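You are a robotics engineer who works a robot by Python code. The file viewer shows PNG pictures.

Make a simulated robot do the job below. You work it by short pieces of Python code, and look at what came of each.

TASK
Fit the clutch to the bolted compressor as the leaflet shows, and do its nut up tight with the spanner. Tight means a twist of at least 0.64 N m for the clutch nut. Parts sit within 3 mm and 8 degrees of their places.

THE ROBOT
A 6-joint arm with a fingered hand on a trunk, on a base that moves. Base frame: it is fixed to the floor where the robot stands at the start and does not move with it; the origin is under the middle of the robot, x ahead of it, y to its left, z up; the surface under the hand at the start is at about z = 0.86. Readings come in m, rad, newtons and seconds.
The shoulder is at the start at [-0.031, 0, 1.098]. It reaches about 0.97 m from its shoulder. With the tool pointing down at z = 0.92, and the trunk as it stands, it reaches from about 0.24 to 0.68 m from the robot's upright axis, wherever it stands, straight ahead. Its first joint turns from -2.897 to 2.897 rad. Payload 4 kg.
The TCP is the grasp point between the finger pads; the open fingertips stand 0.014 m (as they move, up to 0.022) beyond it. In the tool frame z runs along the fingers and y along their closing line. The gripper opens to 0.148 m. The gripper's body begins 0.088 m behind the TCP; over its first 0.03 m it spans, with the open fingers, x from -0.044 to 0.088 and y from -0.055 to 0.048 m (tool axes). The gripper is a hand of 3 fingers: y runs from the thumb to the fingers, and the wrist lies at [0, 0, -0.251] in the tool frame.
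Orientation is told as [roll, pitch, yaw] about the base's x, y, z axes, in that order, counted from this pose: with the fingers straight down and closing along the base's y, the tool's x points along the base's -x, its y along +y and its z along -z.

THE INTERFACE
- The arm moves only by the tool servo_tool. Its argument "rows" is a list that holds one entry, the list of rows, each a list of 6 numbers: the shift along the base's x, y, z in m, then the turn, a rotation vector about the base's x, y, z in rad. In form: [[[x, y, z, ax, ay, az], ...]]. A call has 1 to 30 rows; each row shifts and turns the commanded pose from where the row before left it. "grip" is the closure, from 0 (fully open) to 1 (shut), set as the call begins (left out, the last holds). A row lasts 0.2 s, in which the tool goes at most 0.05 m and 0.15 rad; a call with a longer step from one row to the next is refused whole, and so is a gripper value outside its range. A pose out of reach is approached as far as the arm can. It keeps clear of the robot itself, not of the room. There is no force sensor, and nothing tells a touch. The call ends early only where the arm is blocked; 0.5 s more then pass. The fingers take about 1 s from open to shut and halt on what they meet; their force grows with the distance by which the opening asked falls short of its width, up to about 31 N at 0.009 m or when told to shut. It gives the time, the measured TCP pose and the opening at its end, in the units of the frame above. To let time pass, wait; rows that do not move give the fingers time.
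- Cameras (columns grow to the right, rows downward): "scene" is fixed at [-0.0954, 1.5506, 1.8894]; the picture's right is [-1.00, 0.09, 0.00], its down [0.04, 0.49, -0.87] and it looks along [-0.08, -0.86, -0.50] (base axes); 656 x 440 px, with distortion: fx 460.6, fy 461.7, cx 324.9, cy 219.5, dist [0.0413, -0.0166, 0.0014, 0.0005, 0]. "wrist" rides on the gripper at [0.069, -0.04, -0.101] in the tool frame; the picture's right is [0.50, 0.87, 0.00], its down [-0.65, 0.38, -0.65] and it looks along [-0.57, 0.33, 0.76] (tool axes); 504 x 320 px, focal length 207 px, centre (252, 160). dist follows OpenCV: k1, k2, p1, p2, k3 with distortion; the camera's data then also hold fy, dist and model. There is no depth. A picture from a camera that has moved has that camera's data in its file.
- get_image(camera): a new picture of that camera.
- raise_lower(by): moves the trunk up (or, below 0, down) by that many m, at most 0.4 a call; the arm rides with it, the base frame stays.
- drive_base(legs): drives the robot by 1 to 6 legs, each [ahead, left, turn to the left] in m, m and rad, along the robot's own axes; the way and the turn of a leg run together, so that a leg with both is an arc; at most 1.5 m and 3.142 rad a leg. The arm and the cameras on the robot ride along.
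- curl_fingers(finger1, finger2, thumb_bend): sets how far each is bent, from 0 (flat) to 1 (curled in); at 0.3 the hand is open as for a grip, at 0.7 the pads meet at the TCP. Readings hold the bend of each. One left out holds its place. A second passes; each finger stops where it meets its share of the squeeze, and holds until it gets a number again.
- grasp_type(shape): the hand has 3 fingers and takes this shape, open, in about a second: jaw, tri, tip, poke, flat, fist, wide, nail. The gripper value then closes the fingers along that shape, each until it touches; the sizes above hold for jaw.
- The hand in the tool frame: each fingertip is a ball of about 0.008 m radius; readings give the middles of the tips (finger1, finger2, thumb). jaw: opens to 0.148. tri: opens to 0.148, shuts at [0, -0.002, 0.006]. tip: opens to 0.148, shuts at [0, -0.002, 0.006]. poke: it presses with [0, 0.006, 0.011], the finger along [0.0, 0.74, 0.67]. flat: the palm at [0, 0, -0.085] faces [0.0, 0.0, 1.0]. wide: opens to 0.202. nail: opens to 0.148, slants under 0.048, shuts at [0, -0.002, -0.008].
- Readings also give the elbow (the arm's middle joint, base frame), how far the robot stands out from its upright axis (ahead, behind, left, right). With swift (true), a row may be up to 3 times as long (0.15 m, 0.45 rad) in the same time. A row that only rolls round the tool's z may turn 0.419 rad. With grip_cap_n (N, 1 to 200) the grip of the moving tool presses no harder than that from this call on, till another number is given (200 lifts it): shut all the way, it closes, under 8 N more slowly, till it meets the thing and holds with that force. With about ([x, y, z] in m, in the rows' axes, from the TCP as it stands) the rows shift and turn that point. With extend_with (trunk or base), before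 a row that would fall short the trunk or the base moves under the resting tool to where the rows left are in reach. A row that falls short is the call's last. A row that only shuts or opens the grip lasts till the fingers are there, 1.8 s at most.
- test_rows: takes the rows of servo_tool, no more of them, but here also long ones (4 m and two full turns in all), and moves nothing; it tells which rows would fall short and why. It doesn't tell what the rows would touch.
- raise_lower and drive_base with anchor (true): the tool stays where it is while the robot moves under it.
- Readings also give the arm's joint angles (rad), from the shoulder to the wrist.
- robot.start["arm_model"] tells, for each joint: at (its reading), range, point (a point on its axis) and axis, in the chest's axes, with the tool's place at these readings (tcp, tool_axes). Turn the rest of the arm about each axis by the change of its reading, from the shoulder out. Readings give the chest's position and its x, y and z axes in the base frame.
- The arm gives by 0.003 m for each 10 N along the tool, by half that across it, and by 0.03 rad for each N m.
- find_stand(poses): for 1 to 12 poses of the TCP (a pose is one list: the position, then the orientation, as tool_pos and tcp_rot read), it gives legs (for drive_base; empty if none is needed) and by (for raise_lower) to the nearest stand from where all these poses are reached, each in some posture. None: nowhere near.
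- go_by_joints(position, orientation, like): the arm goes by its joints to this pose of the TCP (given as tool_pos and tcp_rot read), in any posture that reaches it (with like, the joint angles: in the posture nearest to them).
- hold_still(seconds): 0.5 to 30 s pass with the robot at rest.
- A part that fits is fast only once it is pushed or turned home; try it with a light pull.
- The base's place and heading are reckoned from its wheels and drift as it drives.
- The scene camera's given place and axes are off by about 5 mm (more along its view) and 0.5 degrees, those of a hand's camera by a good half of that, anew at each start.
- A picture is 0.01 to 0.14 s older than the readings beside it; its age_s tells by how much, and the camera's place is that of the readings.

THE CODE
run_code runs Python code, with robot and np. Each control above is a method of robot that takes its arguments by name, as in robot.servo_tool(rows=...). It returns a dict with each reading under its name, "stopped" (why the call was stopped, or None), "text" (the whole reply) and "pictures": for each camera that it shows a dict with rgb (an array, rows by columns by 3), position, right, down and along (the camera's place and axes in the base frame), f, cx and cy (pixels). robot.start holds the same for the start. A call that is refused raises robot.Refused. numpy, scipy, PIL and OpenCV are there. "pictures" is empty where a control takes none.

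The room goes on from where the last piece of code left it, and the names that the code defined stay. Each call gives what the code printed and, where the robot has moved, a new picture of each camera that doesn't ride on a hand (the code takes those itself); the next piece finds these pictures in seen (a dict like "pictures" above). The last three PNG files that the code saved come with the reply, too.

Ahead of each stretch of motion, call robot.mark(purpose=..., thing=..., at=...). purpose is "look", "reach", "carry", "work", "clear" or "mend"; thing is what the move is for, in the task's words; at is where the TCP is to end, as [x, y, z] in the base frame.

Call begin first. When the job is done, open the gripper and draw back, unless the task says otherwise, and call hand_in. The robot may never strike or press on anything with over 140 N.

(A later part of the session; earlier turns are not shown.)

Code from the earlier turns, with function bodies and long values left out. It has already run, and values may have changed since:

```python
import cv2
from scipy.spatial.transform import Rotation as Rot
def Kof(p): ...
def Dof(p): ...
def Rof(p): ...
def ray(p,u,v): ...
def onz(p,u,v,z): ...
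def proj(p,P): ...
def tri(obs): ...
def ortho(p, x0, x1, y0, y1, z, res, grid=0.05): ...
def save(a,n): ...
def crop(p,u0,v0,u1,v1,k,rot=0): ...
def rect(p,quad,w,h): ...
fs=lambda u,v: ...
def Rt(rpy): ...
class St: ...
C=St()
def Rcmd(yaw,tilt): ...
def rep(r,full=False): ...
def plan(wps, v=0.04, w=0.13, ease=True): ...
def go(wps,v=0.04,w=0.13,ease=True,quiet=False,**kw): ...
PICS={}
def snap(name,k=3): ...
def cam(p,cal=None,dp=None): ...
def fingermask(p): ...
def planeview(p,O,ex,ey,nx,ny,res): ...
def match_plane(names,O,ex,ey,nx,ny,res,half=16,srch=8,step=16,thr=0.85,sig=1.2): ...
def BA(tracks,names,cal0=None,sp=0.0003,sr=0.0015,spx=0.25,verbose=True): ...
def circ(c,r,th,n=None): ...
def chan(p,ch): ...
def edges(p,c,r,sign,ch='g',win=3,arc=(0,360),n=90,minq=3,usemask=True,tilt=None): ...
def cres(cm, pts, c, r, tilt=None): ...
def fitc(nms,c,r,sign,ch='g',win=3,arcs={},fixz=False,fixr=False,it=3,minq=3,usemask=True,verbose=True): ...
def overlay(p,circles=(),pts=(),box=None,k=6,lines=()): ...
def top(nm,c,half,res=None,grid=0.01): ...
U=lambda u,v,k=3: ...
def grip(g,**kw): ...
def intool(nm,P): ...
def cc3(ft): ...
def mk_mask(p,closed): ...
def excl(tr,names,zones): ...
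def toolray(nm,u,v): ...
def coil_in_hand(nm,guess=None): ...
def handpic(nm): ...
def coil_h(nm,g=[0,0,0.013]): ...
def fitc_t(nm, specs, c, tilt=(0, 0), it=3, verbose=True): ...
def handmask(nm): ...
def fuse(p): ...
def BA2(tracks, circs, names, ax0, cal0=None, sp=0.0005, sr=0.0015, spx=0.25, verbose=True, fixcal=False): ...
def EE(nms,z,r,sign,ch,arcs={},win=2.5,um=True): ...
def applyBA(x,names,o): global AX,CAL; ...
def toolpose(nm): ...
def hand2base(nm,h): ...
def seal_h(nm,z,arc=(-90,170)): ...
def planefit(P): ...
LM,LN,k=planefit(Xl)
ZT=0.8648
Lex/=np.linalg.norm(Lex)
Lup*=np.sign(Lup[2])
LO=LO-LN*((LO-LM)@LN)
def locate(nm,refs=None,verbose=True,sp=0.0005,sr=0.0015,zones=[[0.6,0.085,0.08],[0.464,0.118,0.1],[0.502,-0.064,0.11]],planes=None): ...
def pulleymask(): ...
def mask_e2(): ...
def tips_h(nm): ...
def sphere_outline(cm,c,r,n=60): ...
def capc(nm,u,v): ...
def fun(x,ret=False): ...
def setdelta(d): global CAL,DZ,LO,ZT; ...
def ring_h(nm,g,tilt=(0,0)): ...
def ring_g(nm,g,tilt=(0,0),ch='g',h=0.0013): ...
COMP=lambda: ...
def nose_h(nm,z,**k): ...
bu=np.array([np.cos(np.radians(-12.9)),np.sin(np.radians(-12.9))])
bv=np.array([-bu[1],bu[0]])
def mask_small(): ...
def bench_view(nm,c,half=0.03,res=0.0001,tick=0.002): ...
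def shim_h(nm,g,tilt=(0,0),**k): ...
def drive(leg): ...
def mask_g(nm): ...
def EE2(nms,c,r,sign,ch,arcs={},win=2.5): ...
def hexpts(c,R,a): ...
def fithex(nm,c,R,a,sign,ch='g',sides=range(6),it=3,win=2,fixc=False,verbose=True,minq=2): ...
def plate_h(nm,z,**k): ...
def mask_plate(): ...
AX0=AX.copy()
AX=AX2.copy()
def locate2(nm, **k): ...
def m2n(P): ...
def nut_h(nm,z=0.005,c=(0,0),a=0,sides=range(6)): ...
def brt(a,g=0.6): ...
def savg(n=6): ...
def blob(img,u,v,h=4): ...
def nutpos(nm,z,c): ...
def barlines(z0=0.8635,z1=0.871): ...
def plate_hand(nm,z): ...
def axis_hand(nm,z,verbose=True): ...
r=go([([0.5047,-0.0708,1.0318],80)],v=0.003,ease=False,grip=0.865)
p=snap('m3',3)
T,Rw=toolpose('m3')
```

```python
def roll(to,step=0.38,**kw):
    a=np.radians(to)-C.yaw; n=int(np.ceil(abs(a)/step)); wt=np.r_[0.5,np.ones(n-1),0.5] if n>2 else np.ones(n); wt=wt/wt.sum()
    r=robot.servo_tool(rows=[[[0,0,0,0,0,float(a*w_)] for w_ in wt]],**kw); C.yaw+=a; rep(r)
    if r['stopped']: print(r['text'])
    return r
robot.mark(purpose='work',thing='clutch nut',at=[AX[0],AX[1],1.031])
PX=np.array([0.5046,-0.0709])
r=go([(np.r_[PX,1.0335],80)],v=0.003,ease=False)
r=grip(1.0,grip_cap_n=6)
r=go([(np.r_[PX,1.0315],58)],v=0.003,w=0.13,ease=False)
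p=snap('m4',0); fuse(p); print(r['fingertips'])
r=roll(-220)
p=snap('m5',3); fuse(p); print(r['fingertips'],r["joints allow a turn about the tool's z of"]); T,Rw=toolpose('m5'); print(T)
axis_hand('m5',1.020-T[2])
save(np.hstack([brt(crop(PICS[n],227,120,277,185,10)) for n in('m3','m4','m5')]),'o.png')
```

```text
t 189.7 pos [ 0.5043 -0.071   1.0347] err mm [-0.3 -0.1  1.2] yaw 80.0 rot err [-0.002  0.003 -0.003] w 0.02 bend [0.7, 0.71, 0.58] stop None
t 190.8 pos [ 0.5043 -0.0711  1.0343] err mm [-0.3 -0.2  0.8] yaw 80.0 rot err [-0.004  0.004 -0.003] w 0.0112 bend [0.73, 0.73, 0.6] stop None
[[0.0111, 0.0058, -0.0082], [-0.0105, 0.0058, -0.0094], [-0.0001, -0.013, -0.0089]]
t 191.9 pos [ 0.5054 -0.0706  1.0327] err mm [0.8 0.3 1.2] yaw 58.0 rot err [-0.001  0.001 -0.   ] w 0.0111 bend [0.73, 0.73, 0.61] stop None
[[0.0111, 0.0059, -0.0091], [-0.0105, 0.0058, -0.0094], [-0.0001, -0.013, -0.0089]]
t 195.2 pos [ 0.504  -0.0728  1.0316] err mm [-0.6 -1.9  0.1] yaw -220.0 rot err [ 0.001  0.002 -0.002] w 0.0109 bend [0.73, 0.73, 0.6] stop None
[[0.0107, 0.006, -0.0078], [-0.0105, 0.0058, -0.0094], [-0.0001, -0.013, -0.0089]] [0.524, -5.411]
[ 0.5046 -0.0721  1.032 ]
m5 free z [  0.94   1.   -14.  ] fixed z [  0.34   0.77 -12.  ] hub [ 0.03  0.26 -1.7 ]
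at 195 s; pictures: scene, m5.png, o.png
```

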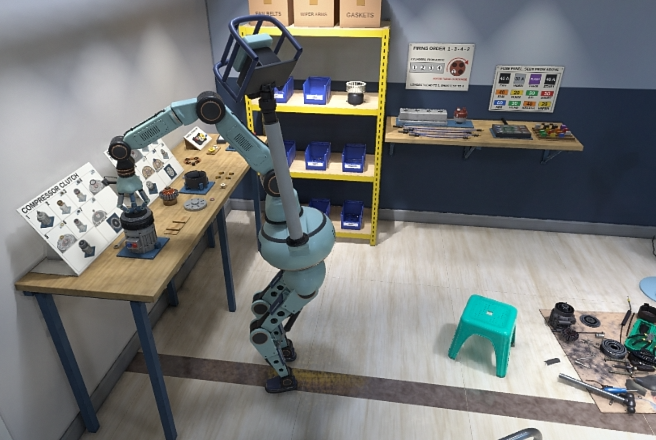

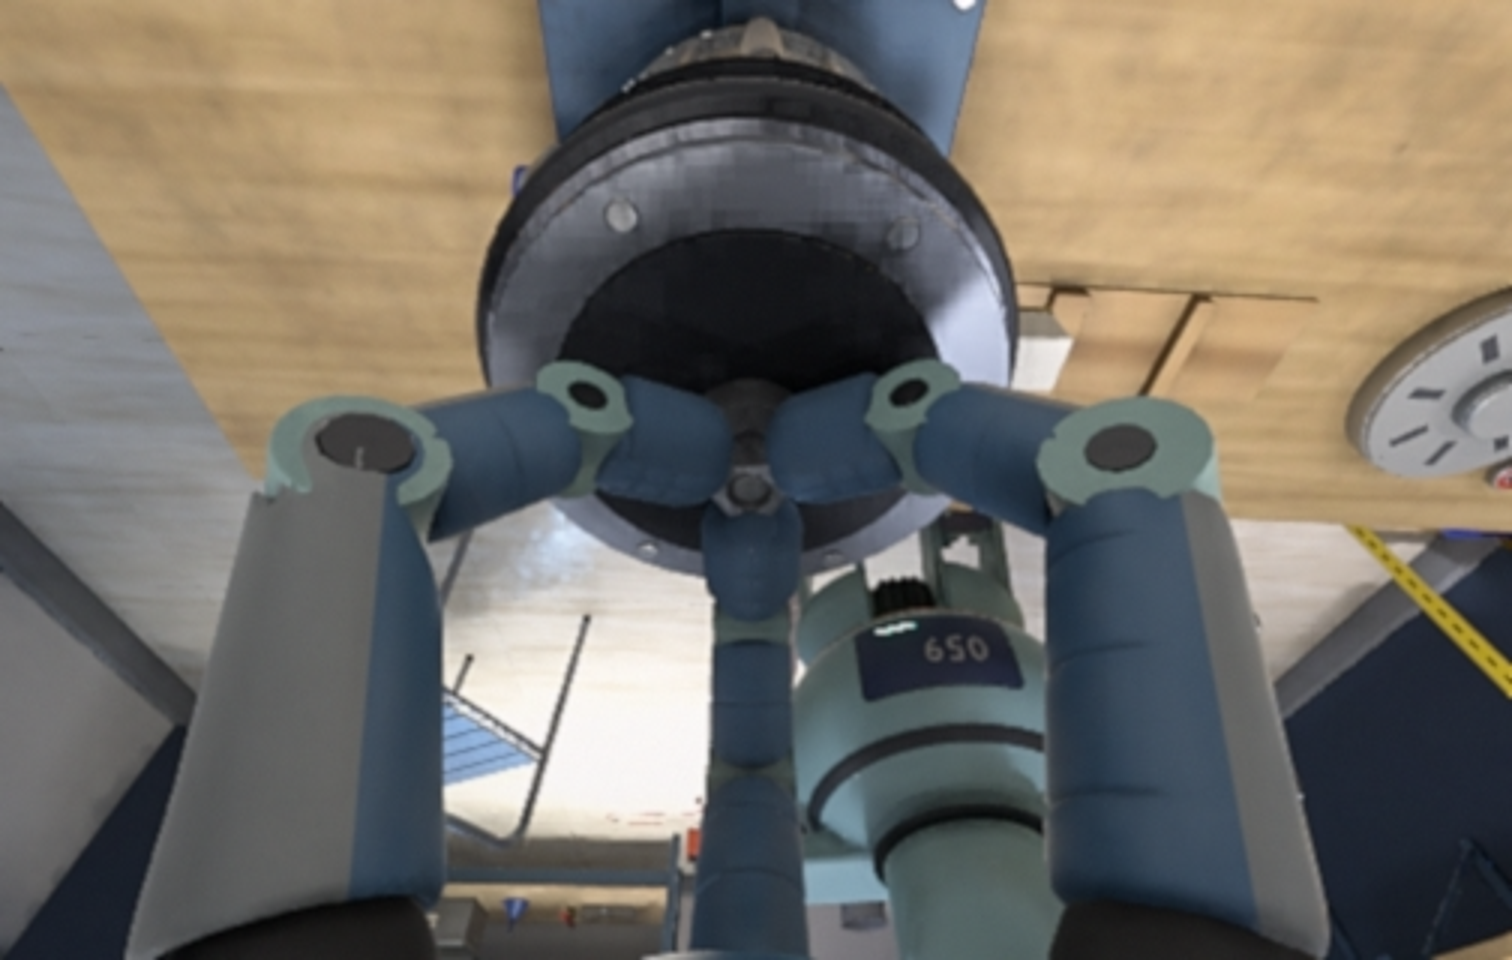

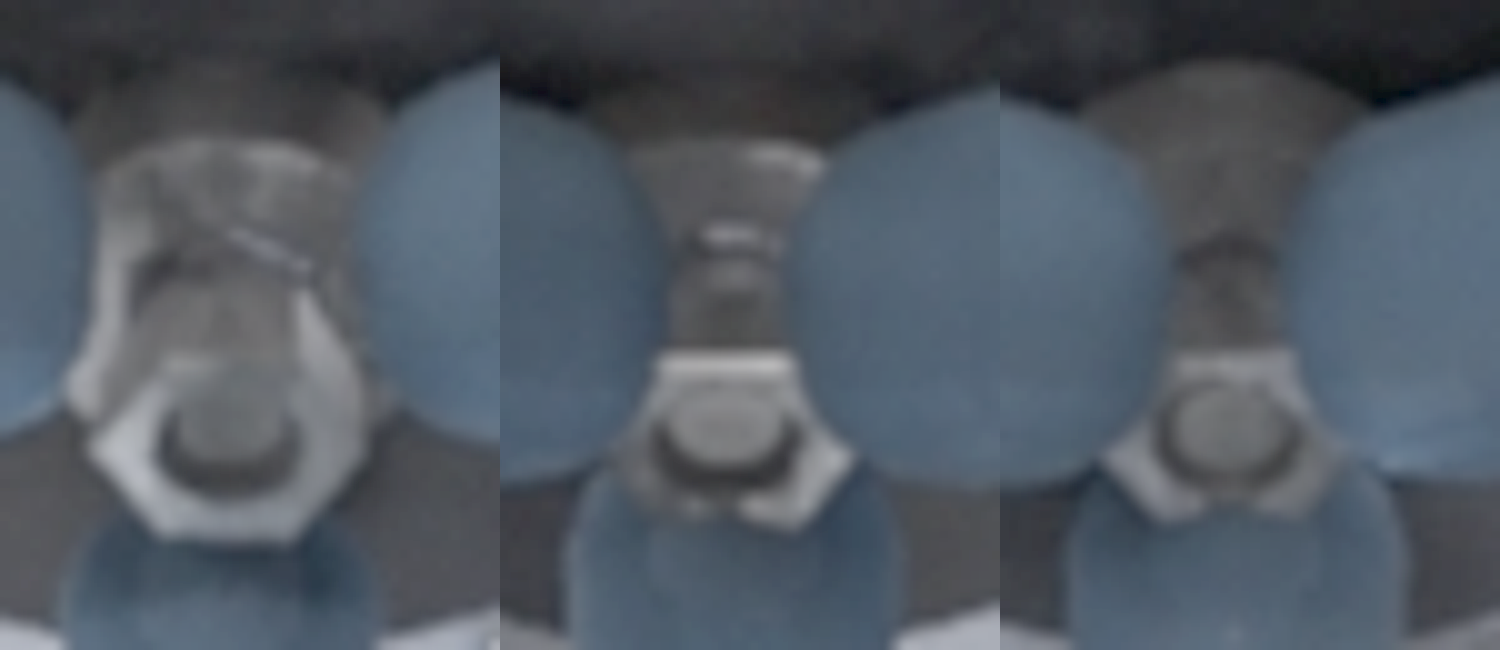

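```python
def stroke(nm,z=1.0312,a0=80,a1=-220,cap=6):
    r=robot.servo_tool(rows=[[[0,0,0,0,0,0]]],grip=0.86)
    r=roll(a0,0.40)
    snap(nm+'o',0); fuse(PICS[nm+'o'])
    if abs(z-C.p[2])>1e-4:
        r=go([(np.r_[PX,z],a0)],v=0.003,ease=False,grip=1.0,grip_cap_n=cap,quiet=True)
    r=robot.servo_tool(rows=[[[0,0,0,0,0,0]]],grip=1.0,grip_cap_n=cap); rep(r)
    r=roll(a1,0.38)
    snap(nm,0); fuse(PICS[nm]); return r
stroke('n1',z=1.0315); stroke('n2',z=1.0308)
save(np.hstack([brt(crop(PICS[n],232,125,267,185,10)) for n in('n1o','n1','n2o','n2')]),'o.png')
```

```text
t 199.9 pos [ 0.5037 -0.072   1.0312] err mm [-0.9 -1.1 -0.3] yaw 80.0 rot err [ 0.     0.006 -0.   ] w 0.0203 bend [0.7, 0.7, 0.58] stop None
t 201.0 pos [ 0.504  -0.0721  1.0312] err mm [-0.6 -1.2 -0.3] yaw 80.0 rot err [ 0.     0.006 -0.002] w 0.0186 bend [0.7, 0.7, 0.58] stop None
t 204.4 pos [ 0.5042 -0.0722  1.0315] err mm [-0.4 -1.3  0. ] yaw -220.0 rot err [-0.001  0.001 -0.001] w 0.0129 bend [0.73, 0.73, 0.6] stop None
t 209.0 pos [ 0.5043 -0.0694  1.0305] err mm [-0.3  1.5 -1. ] yaw 80.0 rot err [-0.001  0.     0.002] w 0.0201 bend [0.7, 0.7, 0.58] stop None
t 210.5 pos [ 0.5036 -0.0707  1.0311] err mm [-1.   0.2  0.3] yaw 80.0 rot err [-0.001  0.002  0.001] w 0.0173 bend [0.7, 0.71, 0.58] stop None
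t 214.0 pos [ 0.5041 -0.0705  1.0305] err mm [-0.5  0.4 -0.3] yaw -220.0 rot err [ 0.002 -0.001 -0.   ] w 0.0152 bend [0.73, 0.73, 0.59] stop None
at 214 s; pictures: scene, o.png
```

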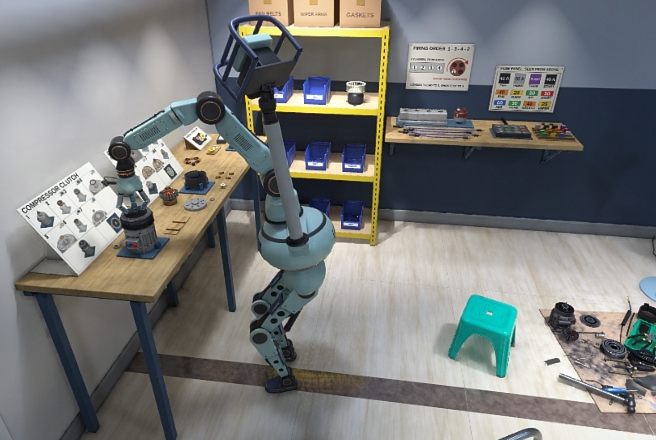

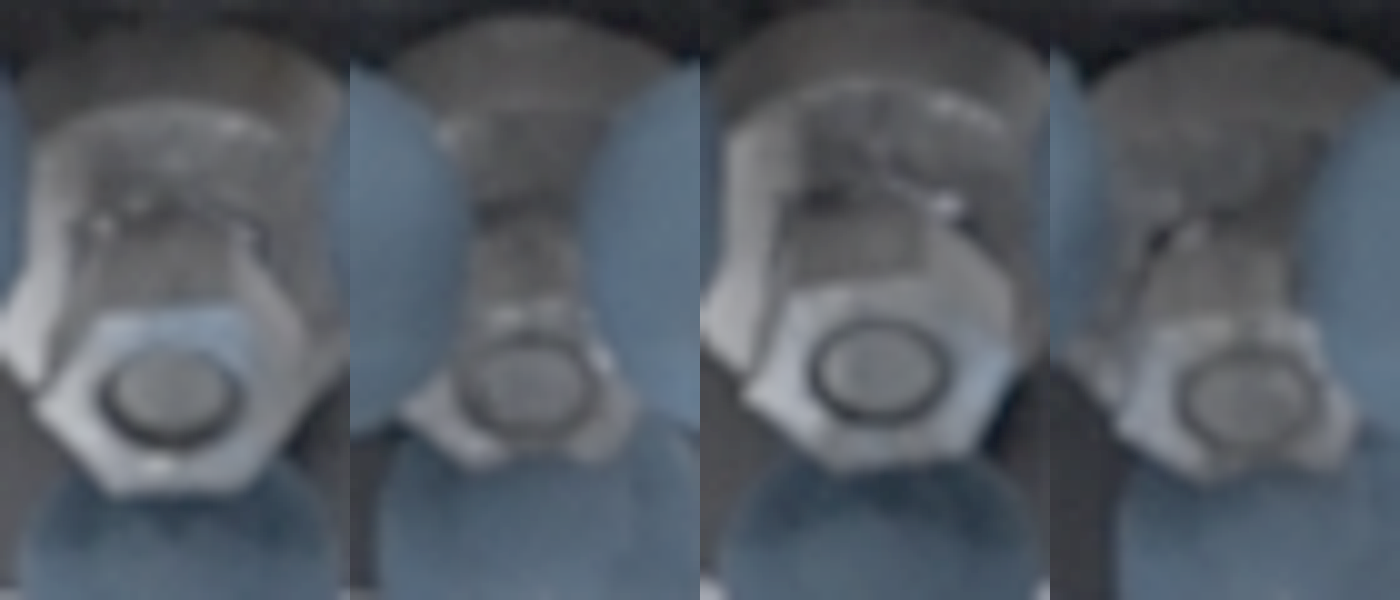

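```python
r=go([(np.r_[PX,1.0332],-220)],v=0.004,ease=False,grip=0.86)
r=roll(80,0.40)
p=snap('n3o',3); fuse(p); T,Rw=toolpose('n3o'); print(T)
def nutstate(nm,ztop,a=0,show=True):
    T,Rw=toolpose(nm); h=handpic(nm); c,c2,c3=axis_hand(nm,1.020-T[2],verbose=False)
    best=None
    for a0 in (a-20,a,a+20):
        try:
            hx=fithex(h,np.r_[c2[:2],ztop-T[2]],0.0075,a0,0 or -1,ch='g',verbose=False,win=2.5,minq=1)
            print('  hex',np.round(hx[0]*1e3,2),'AF %.2f'%(hx[1]*1732),'a %.1f'%hx[2])
        except Exception as e: pass
    print('axis',np.round(c2*1e3,2)); return c2
nutstate('n3o',1.040)
save(np.hstack([brt(crop(PICS[n],232,130,267,180,14)) for n in('n1o','n2o','n3o')]),'o.png')
```

```text
t 215.6 pos [ 0.5031 -0.0712  1.0342] err mm [-1.5 -0.3  1. ] yaw -220.0 rot err [ 0.002 -0.001  0.004] w 0.0192 bend [0.72, 0.72, 0.57] stop None
t 219.0 pos [ 0.5043 -0.0706  1.0334] err mm [-0.3  0.3  0.2] yaw 80.0 rot err [-0.003  0.004  0.004] w 0.0199 bend [0.7, 0.7, 0.58] stop None
[ 0.5049 -0.0712  1.0337]
  hex [0.56 0.67 6.32] AF 13.72 a -50.8
  hex [0.49 0.67 6.32] AF 13.87 a 10.4
  hex [0.53 0.61 6.32] AF 13.86 a 10.3
axis [  0.24   0.05 -13.68]
at 219 s; pictures: scene, n3o.png, o.png
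```

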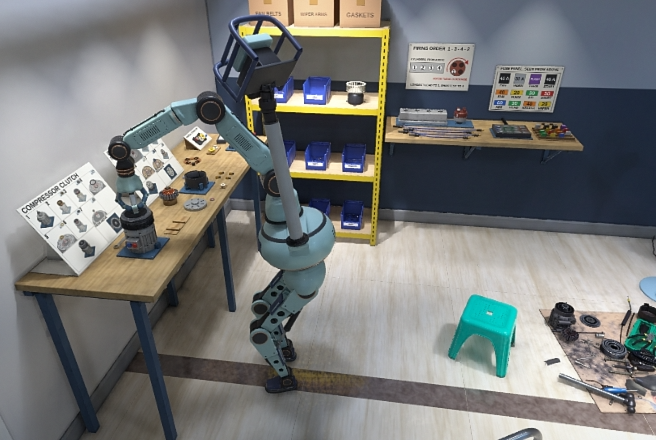

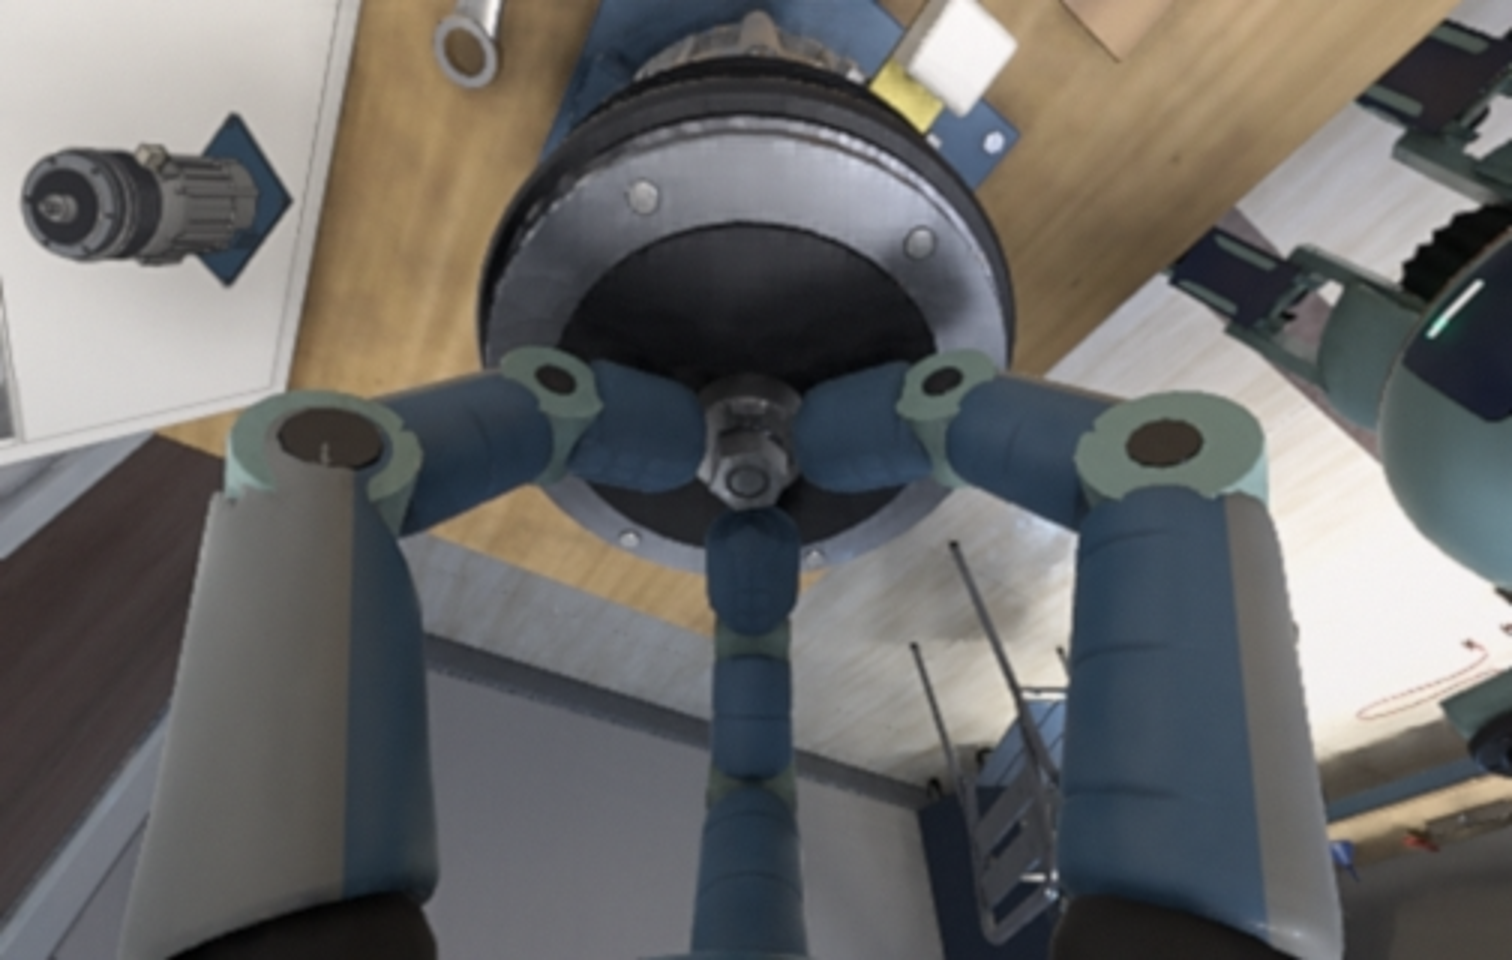

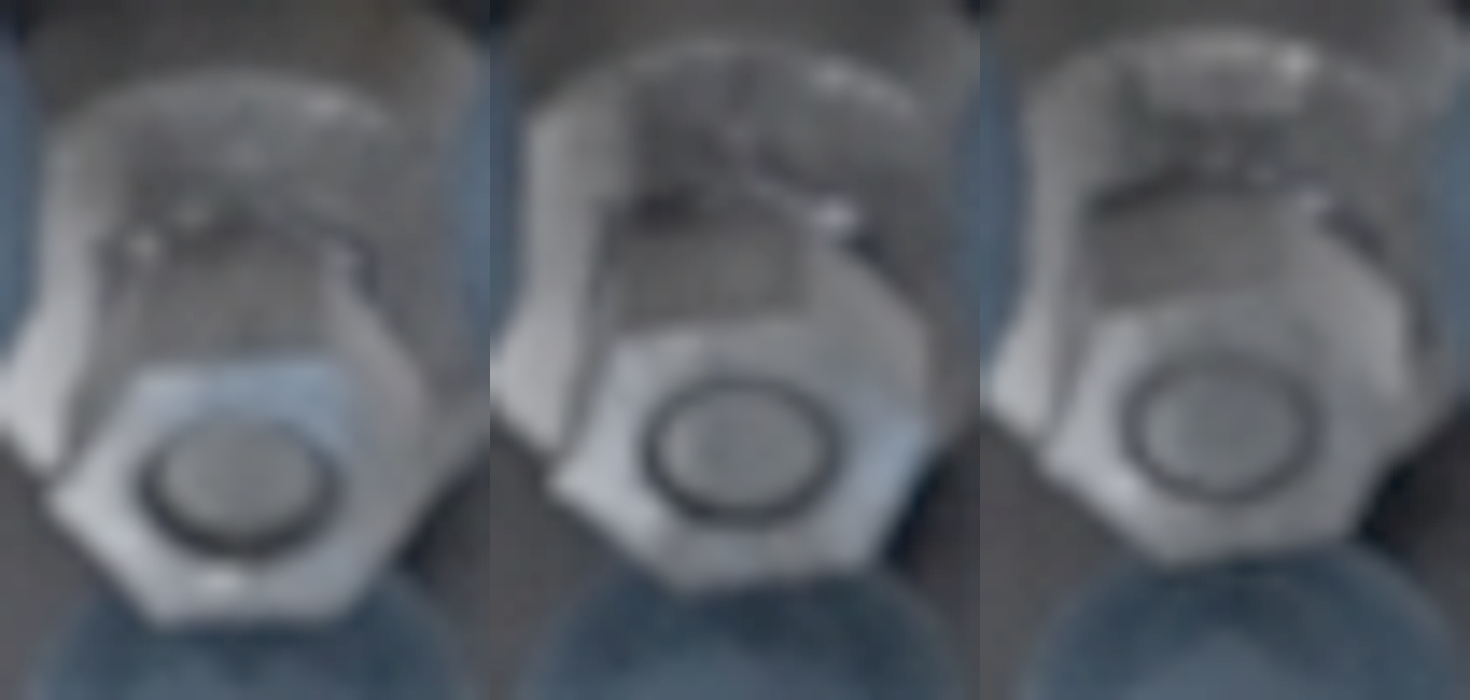

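```python
def stroke2(nm,a1=-220,cap=8):
    r=robot.servo_tool(rows=[[[0,0,0,0,0,0]]],grip=1.0,grip_cap_n=cap); rep(r)
    if r['width']>0.0135:
        r=robot.hold_still(seconds=0.5); rep(r)
        if r['width']>0.0135: print('not on the flats'); snap(nm,0); return False
    r=roll(a1,0.38); snap(nm,0); fuse(PICS[nm]); return True
def windback(nm,a0=80):
    robot.servo_tool(rows=[[[0,0,0,0,0,0]]],grip=0.86); roll(a0,0.40); snap(nm,0); fuse(PICS[nm])
ok=stroke2('n3')
save(np.hstack([brt(crop(PICS[n],232,130,267,180,14)) for n in('n3o','n3')]),'o.png')
```

```text
t 220.0 pos [ 0.5046 -0.0709  1.033 ] err mm [ 0.   0.  -0.2] yaw 80.0 rot err [-0.001  0.003 -0.002] w 0.0105 bend [0.73, 0.73, 0.61] stop None
t 224.1 pos [ 0.5042 -0.0709  1.0327] err mm [-0.4  0.  -0.5] yaw -220.0 rot err [0.001 0.003 0.004] w 0.0098 bend [0.72, 0.73, 0.61] stop None
at 224 s; pictures: scene, o.png
```

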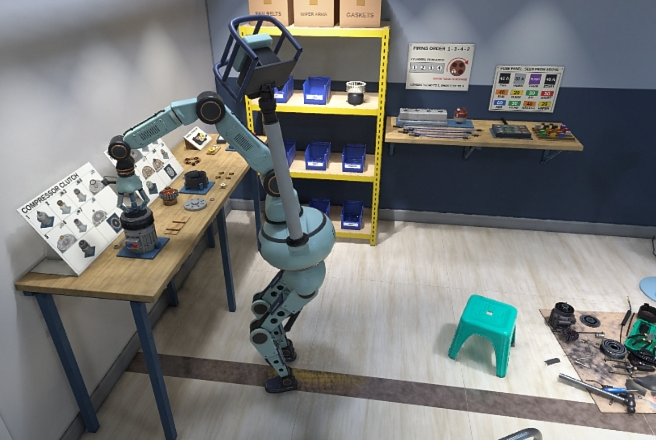

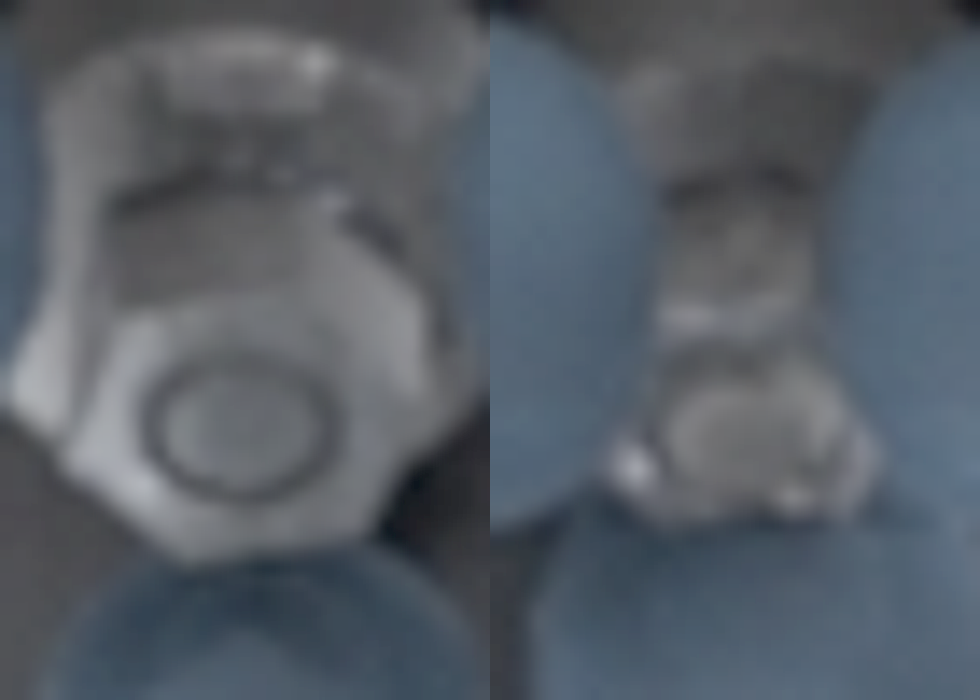

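```python
windback('n4o')
ok=stroke2('n4')
save(np.hstack([brt(crop(PICS[n],232,128,267,178,14)) for n in('n3o','n4o','n4')]),'o.png')
```

```text
t 229.2 pos [ 0.5041 -0.071   1.0325] err mm [-0.5 -0.1 -0.7] yaw 80.0 rot err [-0.004  0.007  0.006] w 0.0202 bend [0.7, 0.7, 0.58] stop None
t 230.3 pos [ 0.5049 -0.073   1.0322] err mm [ 0.3 -2.1 -1. ] yaw 80.0 rot err [-0.003  0.008 -0.   ] w 0.0093 bend [0.73, 0.73, 0.61] stop None
t 233.8 pos [ 0.5048 -0.0731  1.0323] err mm [ 0.2 -2.2 -0.9] yaw -220.0 rot err [-0.002  0.004 -0.004] w 0.0086 bend [0.73, 0.73, 0.61] stop None
at 234 s; pictures: scene, o.png
```

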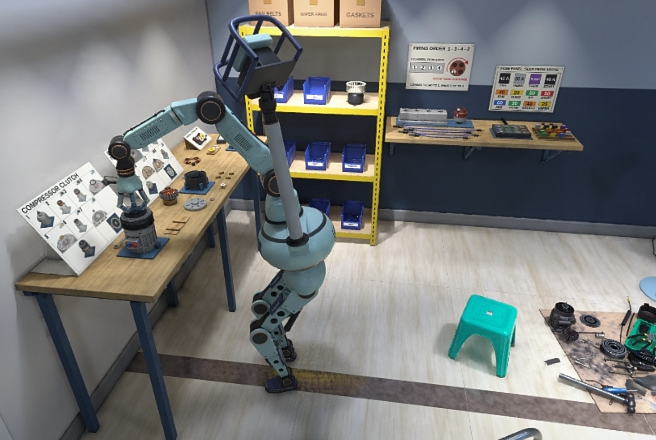

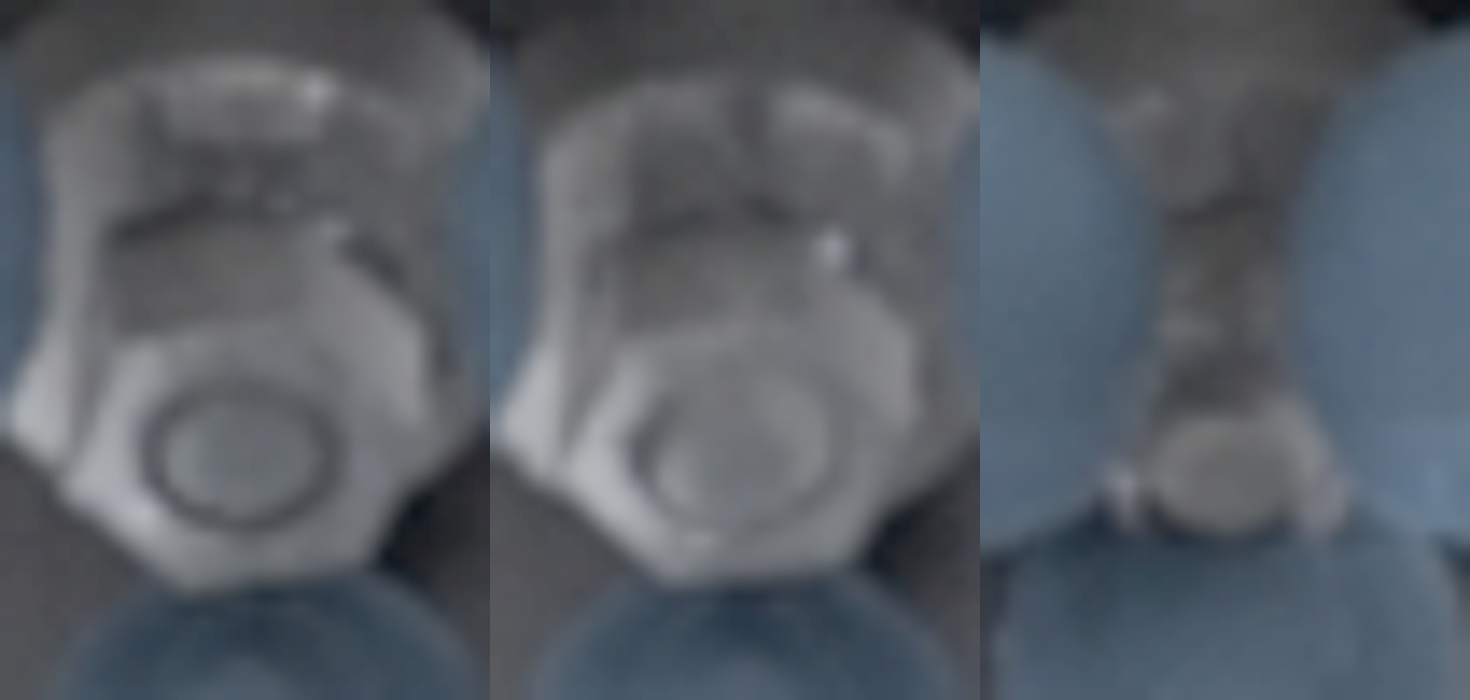

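```python
windback('n5o')
ok=stroke2('n5')
save(np.hstack([brt(crop(PICS[n],232,128,267,178,14)) for n in('n4o','n5o','n5')]),'o.png')
```

```text
t 238.2 pos [ 0.5053 -0.0709  1.0342] err mm [0.7 0.  1. ] yaw 80.0 rot err [-0.004 -0.001  0.003] w 0.0212 bend [0.7, 0.7, 0.57] stop None
t 239.3 pos [ 0.5053 -0.0708  1.0342] err mm [0.7 0.1 1. ] yaw 80.0 rot err [-0.001 -0.002 -0.004] w 0.0093 bend [0.73, 0.73, 0.61] stop None
t 242.8 pos [ 0.504  -0.0714  1.0368] err mm [-0.6 -0.5  3.6] yaw -220.0 rot err [-0.002 -0.004 -0.002] w 0.0089 bend [0.72, 0.73, 0.61] stop None
at 243 s; pictures: scene, o.png
```

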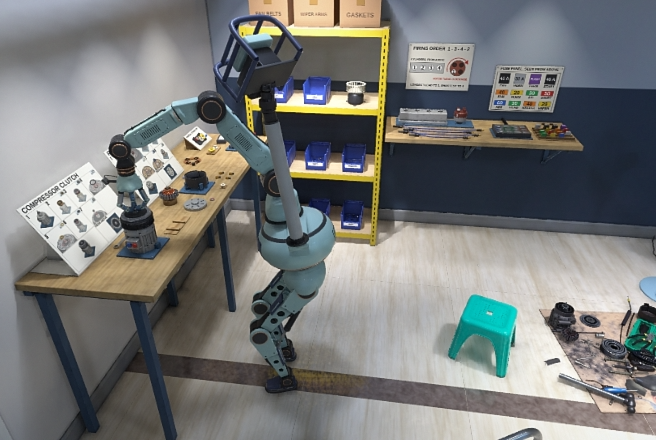

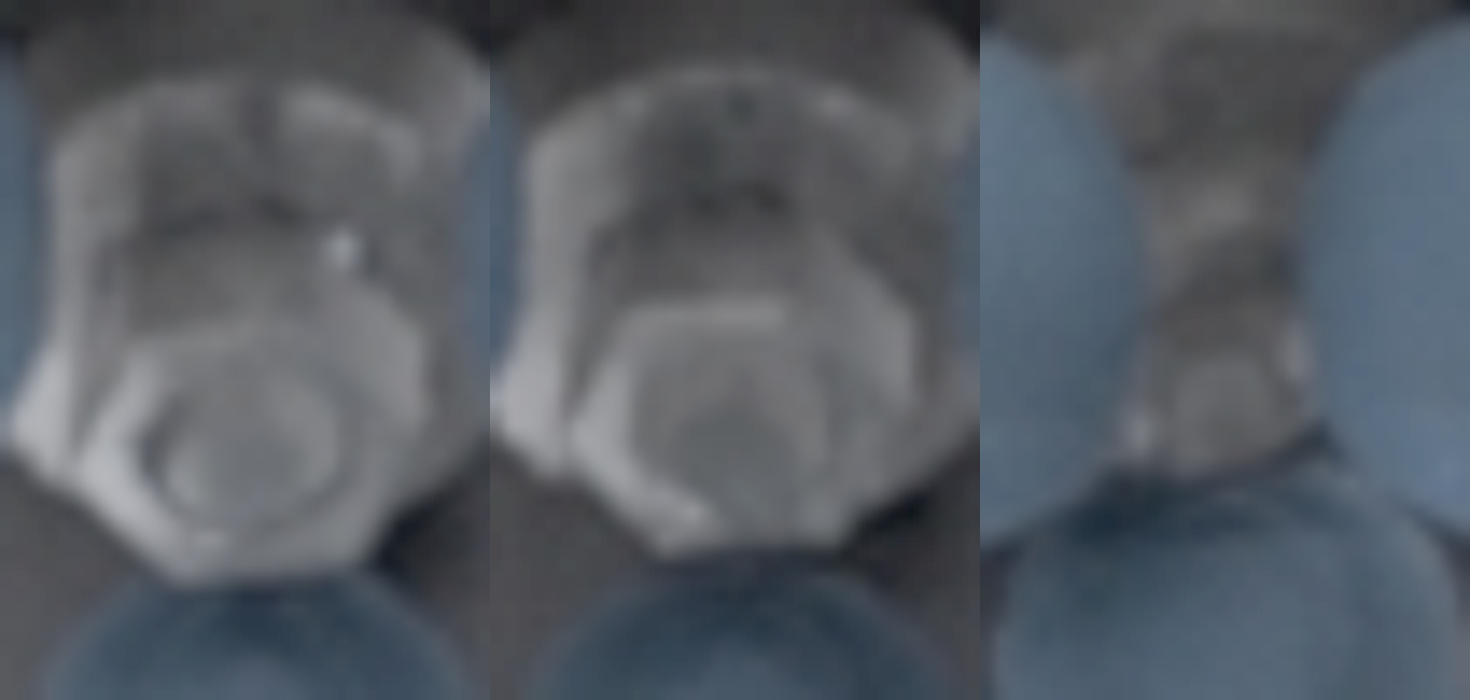

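```python
SC=np.array([0.60,-0.155,0.862]); res=[]
old=[n for n in PICS if n[0] in 'wabcdefg' ]
new=[n for n in PICS if n[0] in 'ijklmn']
for n in old+new:
    p=PICS[n]; cm=cam(p); P=SC if n in old else m2n(SC)
    uv=proj(cm,[P,P+np.r_[0.07*bv,0],P-np.r_[0.07*bv,0]]); d=(P-cm['position'])@cm['along']
    ok=[(10<a<494 and 5<b<315) for a,b in uv]
    if d>0.05 and sum(ok)>=2: res.append((round(float(np.linalg.norm(P-cm['position'])),3),n,sum(ok), 'dp' in p))
res.sort(); print(res)
def strip(nm,c,hu=0.03,hv=0.1,res=0.00015):
    su=np.arange(-hu,hu,res); sv=np.arange(-hv,hv,res); Vv,Uu=np.meshgrid(-sv,-su); P=np.c_[c[:2]+Uu.ravel()[:,None]*bu+Vv.ravel()[:,None]*bv,np.full(Uu.size,c[2])]
    uv=proj(cam(PICS[nm]),P).astype(np.float32).reshape(*Uu.shape,2); o=np.ascontiguousarray(cv2.remap(PICS[nm]['rgb'],uv[...,0],uv[...,1],cv2.INTER_CUBIC))
    for i in range(-int(hu*100),int(hu*100)+1):
        for j in range(-int(hv*100),int(hv*100)+1): cv2.circle(o,(int(round((hv+j*.01)/res)),int(round((hu+i*.01)/res))),2,(255,0,0) if i and j else (0,0,255),-1)
    cv2.putText(o,nm,(5,20),0,0.7,(255,255,0),2); return o
save(np.vstack([strip(n,SC,hu=0.022) for n in('a2','a3','b2','e0')]),'o.png')
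save(np.vstack([strip(n,m2n(SC),hu=0.022) for n in('l0','j0','m0','l4')]),'o2.png')
```

```text
[(0.266, 'e5', np.int64(2), False), (0.266, 'e6', np.int64(2), False), (0.269, 'f2', np.int64(2), False), (0.269, 'f3', np.int64(2), False), (0.27, 'e4', np.int64(3), False), (0.27, 'e7', np.int64(3), False), (0.272, 'c10', np.int64(2), False), (0.272, 'f4', np.int64(3), False), (0.272, 'f5', np.int64(3), False), (0.273, 'c11', np.int64(2), False), (0.273, 'c13', np.int64(2), False), (0.276, 'c12', np.int64(2), False), (0.276, 'd7', np.int64(2), False), (0.278, 'e3', np.int64(3), False), (0.278, 'f1', np.int64(3), False), (0.283, 'l2', np.int64(3), False), (0.283, 'l3', np.int64(3), False), (0.284, 'g2', np.int64(2), True), (0.285, 'g3', np.int64(2), False), (0.285, 'g4', np.int64(2), False), (0.286, 'c9', np.int64(2), True), (0.289, 'l1', np.int64(3), False), (0.29, 'd6', np.int64(2), False), (0.29, 'g5', np.int64(2), False), (0.292, 'g1', np.int64(2), True), (0.293, 'e2', np.int64(3), True), (0.305, 'f6', np.int64(3), False), (0.305, 'g6', np.int64(2), False), (0.311, 'd5', np.int64(2), True), (0.314, 'a4', np.int64(2), True), (0.314, 'l0', np.int64(3), True), (0.317, 'e8b', np.int64(3), True), (0.318, 'e8', np.int64(3), False), (0.328, 'l6', np.int64(3), False), (0.33, 'l4', np.int64(3), True), (0.33, 'l7', np.int64(3), False), (0.33, 'l8', np.int64(3), False), (0.331, 'i4', np.int64(3), True), (0.331, 'l5', np.int64(3), False), (0.332, 'i3', np.int64(3), True), (0.335, 'f13', np.int64(3), False), (0.336, 'f12', np.int64(3), False), (0.336, 'g10', np.int64(3), False), (0.336, 'g9', np.int64(3), False), (0.337, 'f10', np.int64(3), False), (0.337, 'f8', np.int64(3), False), (0.337, 'j2', np.int64(3), False), (0.338, 'f9', np.int64(3), False), (0.338, 'j1', np.int64(3), False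), (0.34, 'f11', np.int64(3), False), (0.341, 'c8', np.int64(2), True), (0.341, 'i2', np.int64(3), True), (0.343, 'j3', np.int64(3), False), (0.345, 'c6', np.int64(3), False), (0.345, 'd0', np.int64(2), True), (0.345, 'i0', np.int64(3), True), (0.346, 'e0', np.int64(2), True), (0.347, 'g8', np.int64(3), False), (0.349, 'j0', np.int64(3), True), (0.357, 'g7', np.int64(3), False), (0.358, 'i1', np.int64(3), True), (0.361, 'i5', np.int64(3), False), (0.366, 'e1', np.int64(3), True), (0.366, 'f7', np.int64(3), False), (0.368, 'g0', np.int64(3), False), (0.373, 'g11', np.int64(3), False), (0.374, 'a3', np.int64(3), True), (0.381, 'a2', np.int64(3), True), (0.387, 'd1', np.int64(2), False), (0.399, 'b1', np.int64(3), True), (0.406, 'b2', np.int64(3), True), (0.417, 'd4', np.int64(3), False), (0.421, 'c7', np.int64(3), True), (0.492, 'a1', np.int64(3), True), (0.688, 'w0', np.int64(3), True)]
at 243 s; pictures: o.png, o2.png
```

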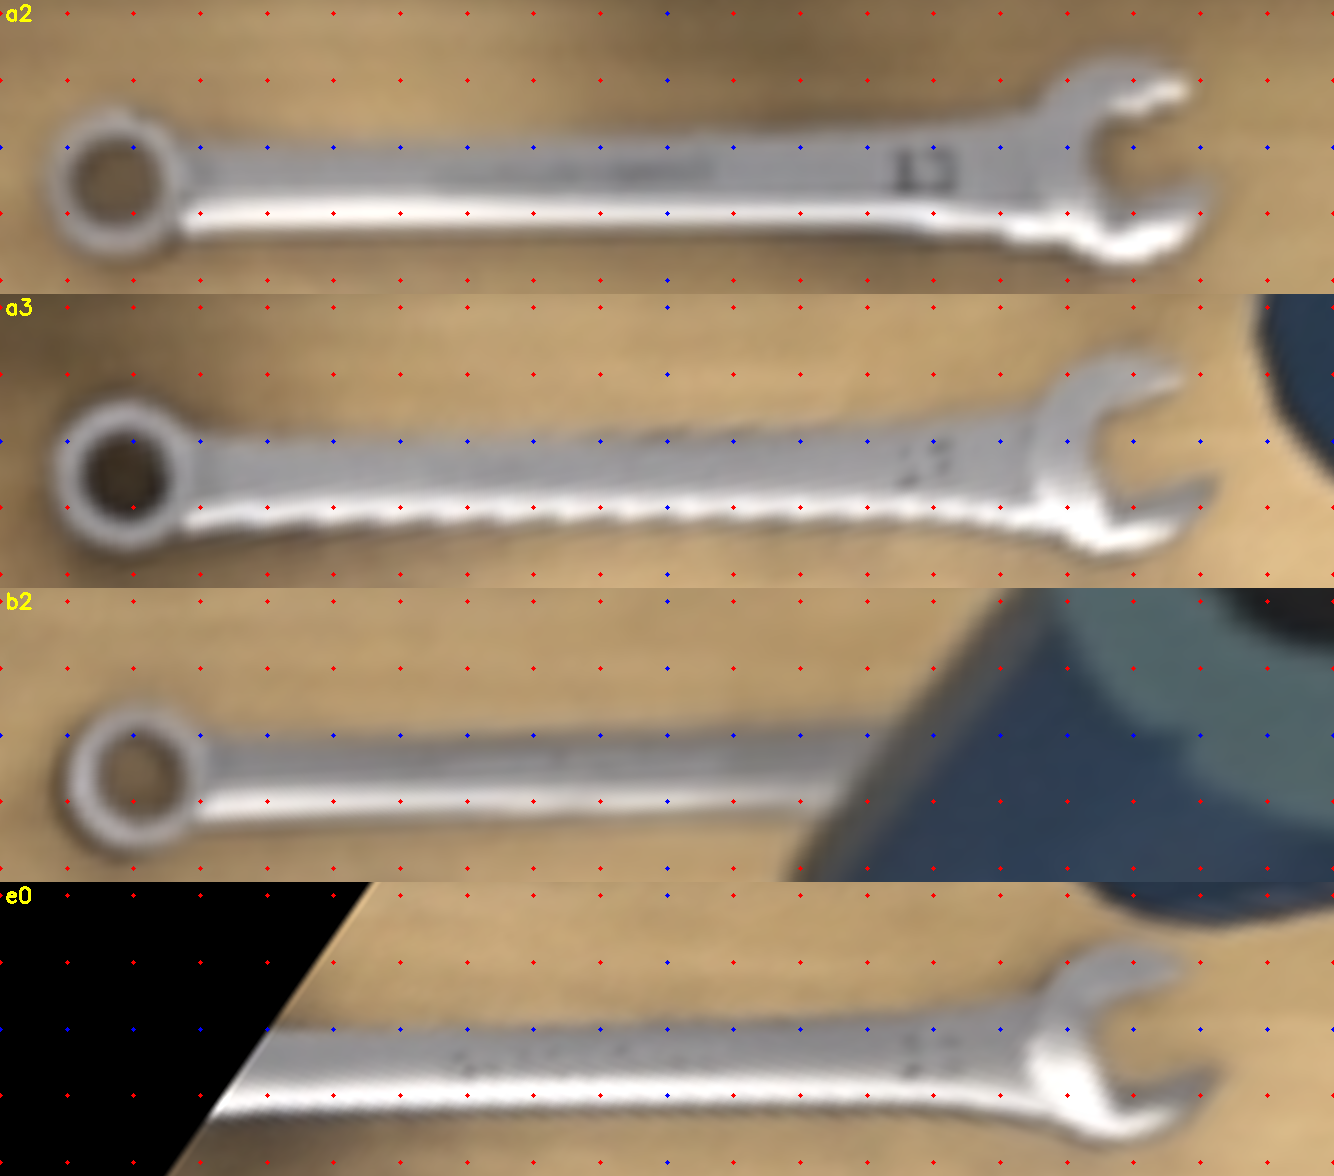

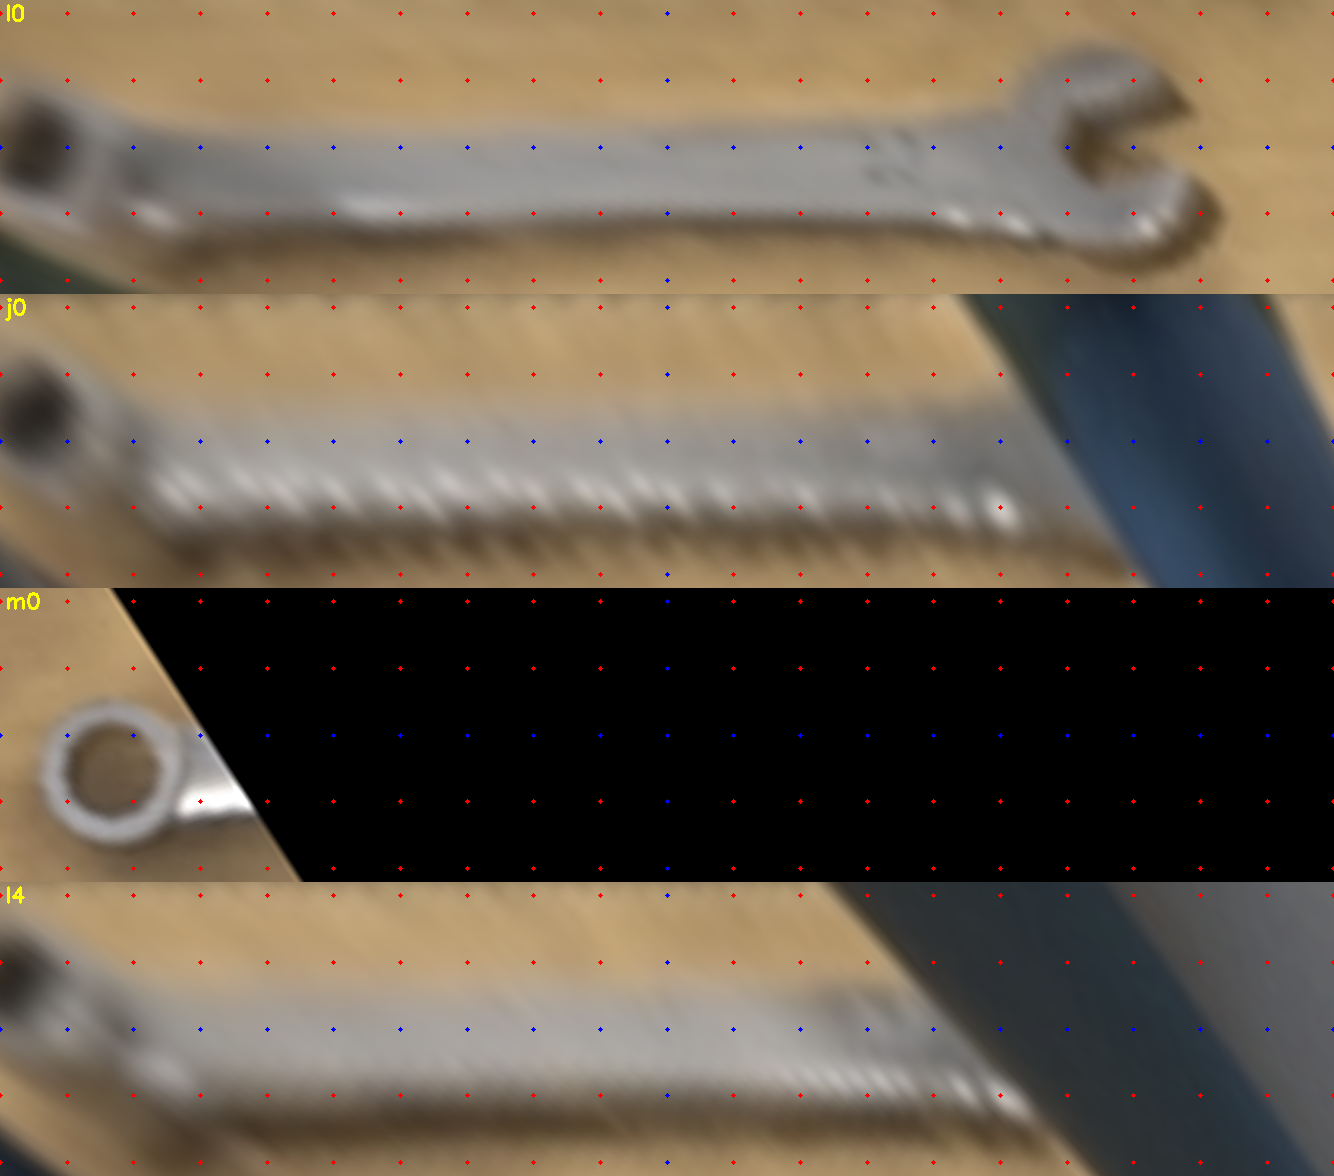

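```python
hp=cam(PICS[handpic('i5')])
for (u,v,hd,sg) in ((517,365,270,-1),(984,367,150,1),(285,433,270,-1),(1218,440,150,1)):
    d=ray(hp,*U(u,v)); o=hp['position']; e=np.array([np.cos(np.radians(hd)),np.sin(np.radians(hd)),0]); nrm=sg*np.array([-e[1],e[0],0])
    for w in (0.009,0.0105):
        s=(w-o@nrm)/(d@nrm); X=o+s*d; print(hd,w,'r %.4f z %.4f'%(X@e,X[2]), 'px size mm %.3f'%(1000*(s*d@hp['along'])/207/3))
# outer edge of the knuckle face
for (u,v,hd,sg) in ((178,435,270,-1),(1325,430,150,1),(280,388,270,-1),(462,350,270,-1),(510,335,270,-1)):
    d=ray(hp,*U(u,v)); o=hp['position']; e=np.array([np.cos(np.radians(hd)),np.sin(np.radians(hd)),0]); nrm=sg*np.array([-e[1],e[0],0])
    s=(0.010-o@nrm)/(d@nrm); X=o+s*d; print('edge',hd,'r %.4f z %.4f'%(X@e,X[2]))
print('leaflet',LO,Lex,Lup,LN)
def uvz(P): return np.r_[(P[:2]-AX0)@bu,(P[:2]-AX0)@bv,P[2]]
for v_ in (-0.13,-0.07,0.0):
    for h in (0.0,0.02,0.04):
        q=np.r_[AX0+v_*bv,ZT+h]; s=((LO-q)@LN)/(np.r_[bu,0]@LN); print('v',v_,'h',h,'leaflet u %.4f'%s)
def n2m(nm):
    # camera of a new-frame picture, moved into the old map
    c=dict(cam(PICS[nm])); R_=Rot.from_rotvec([0,0,0.0042]); c['position']=R_.apply(c['position']-np.r_[AX,0])+np.r_[AX0,0]
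    for k in('right','down','along'): c[k]=R_.apply(c[k])
    return c
def CM(nm): return n2m(nm) if nm[0] in 'ijklmnopqrs' else cam(PICS[nm])
def sp(nm,x,y,row,hu=0.022,hv=0.1,res=0.00015):
    y=y-row*294; c=SC if nm[0] not in 'ijklmn' else m2n(SC); P=np.r_[c[:2]+(hu-y*res)*bu+(hv-x*res)*bv,c[2]]
    return (CM(nm),*proj(cam(PICS[nm]),P)[0])
X,e=tri([sp('a2',116,182,0),sp('a3',126,474,1),sp('b2',138,777,2),sp('l0',35,145,0),sp('j0',37,412,1),sp('m0',112,770,2)]); print('ring top',uvz(X),e)
X,e=tri([sp('a2',927,172,0),sp('a3',926,463,1),sp('e0',932,1055,3),sp('l0',893,160,0)]); print('13',uvz(X),e)
X,e=tri([sp('a2',1190,90,0),sp('a3',1182,380,1),sp('e0',1182,968,3),sp('l0',1150,80,0)]); print('jaw tip',uvz(X),e)
print(uvz(SC))
```

```text
270 0.009 r 0.0445 z 0.0152 px size mm 0.148
270 0.0105 r 0.0443 z 0.0172 px size mm 0.145
150 0.009 r 0.0456 z 0.0163 px size mm 0.147
150 0.0105 r 0.0454 z 0.0183 px size mm 0.143
270 0.009 r 0.0610 z 0.0431 px size mm 0.106
270 0.0105 r 0.0604 z 0.0444 px size mm 0.103
150 0.009 r 0.0622 z 0.0447 px size mm 0.104
150 0.0105 r 0.0617 z 0.0460 px size mm 0.101
edge 270 r 0.0673 z 0.0487
edge 150 r 0.0693 z 0.0489
edge 270 r 0.0641 z 0.0381
edge 270 r 0.0515 z 0.0186
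edge 270 r 0.0473 z 0.0102
leaflet [0.6894 0.127  0.8591] [-0.2216 -0.9751  0.0047] [ 0.488  -0.1068  0.8663] [ 0.8442 -0.1942 -0.4996]
v -0.13 h 0.0 leaflet u 0.1394
v -0.13 h 0.02 leaflet u 0.1509
v -0.13 h 0.04 leaflet u 0.1624
v -0.07 h 0.0 leaflet u 0.1394
v -0.07 h 0.02 leaflet u 0.1510
v -0.07 h 0.04 leaflet u 0.1625
v 0.0 h 0.0 leaflet u 0.1395
v 0.0 h 0.02 leaflet u 0.1510
v 0.0 h 0.04 leaflet u 0.1626
ring top [0.1084 0.0148 0.8676] [array([-0.03,  0.19]), array([0.02, 0.05]), array([0.33, 0.1 ]), array([ 0.26, -0.15]), array([ 0.27, -0.03]), array([ 0.2 , -0.14])]
13 [ 0.1108 -0.1047  0.8649] [array([0.33, 0.1 ]), array([-0.28, -0.21]), array([-0.15,  0.04]), array([-0.3 , -0.03])]
jaw tip [ 0.1232 -0.1428  0.8647] [array([0.97, 0.19]), array([-0.23, -0.19]), array([-0.38,  0.65]), array([-0.86, -0.25])]
[ 0.1155 -0.0665  0.862 ]
at 243 s; pictures: none, as the robot has not moved
```

```python
ims=[]
for n,box in (('l0',(200,195,380,320)),('l3',(150,235,330,320))):
    o=overlay(PICS[n],[(np.r_[AX,z],r_) for z,r_ in((0.88,0.055),(0.90,0.055),(0.92,0.055),(0.90,0.062))],[],box,7); ims.append(o)
save(np.vstack(ims),'o.png')
ims=[]
for n in ('a2','a3'):
    ims.append(top(n,np.array([0.53,-0.08,0.90]),0.11,res=0.0003,grid=0.02))
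save(np.hstack(ims),'o2.png')
```

```text
at 243 s; pictures: o.png, o2.png
```

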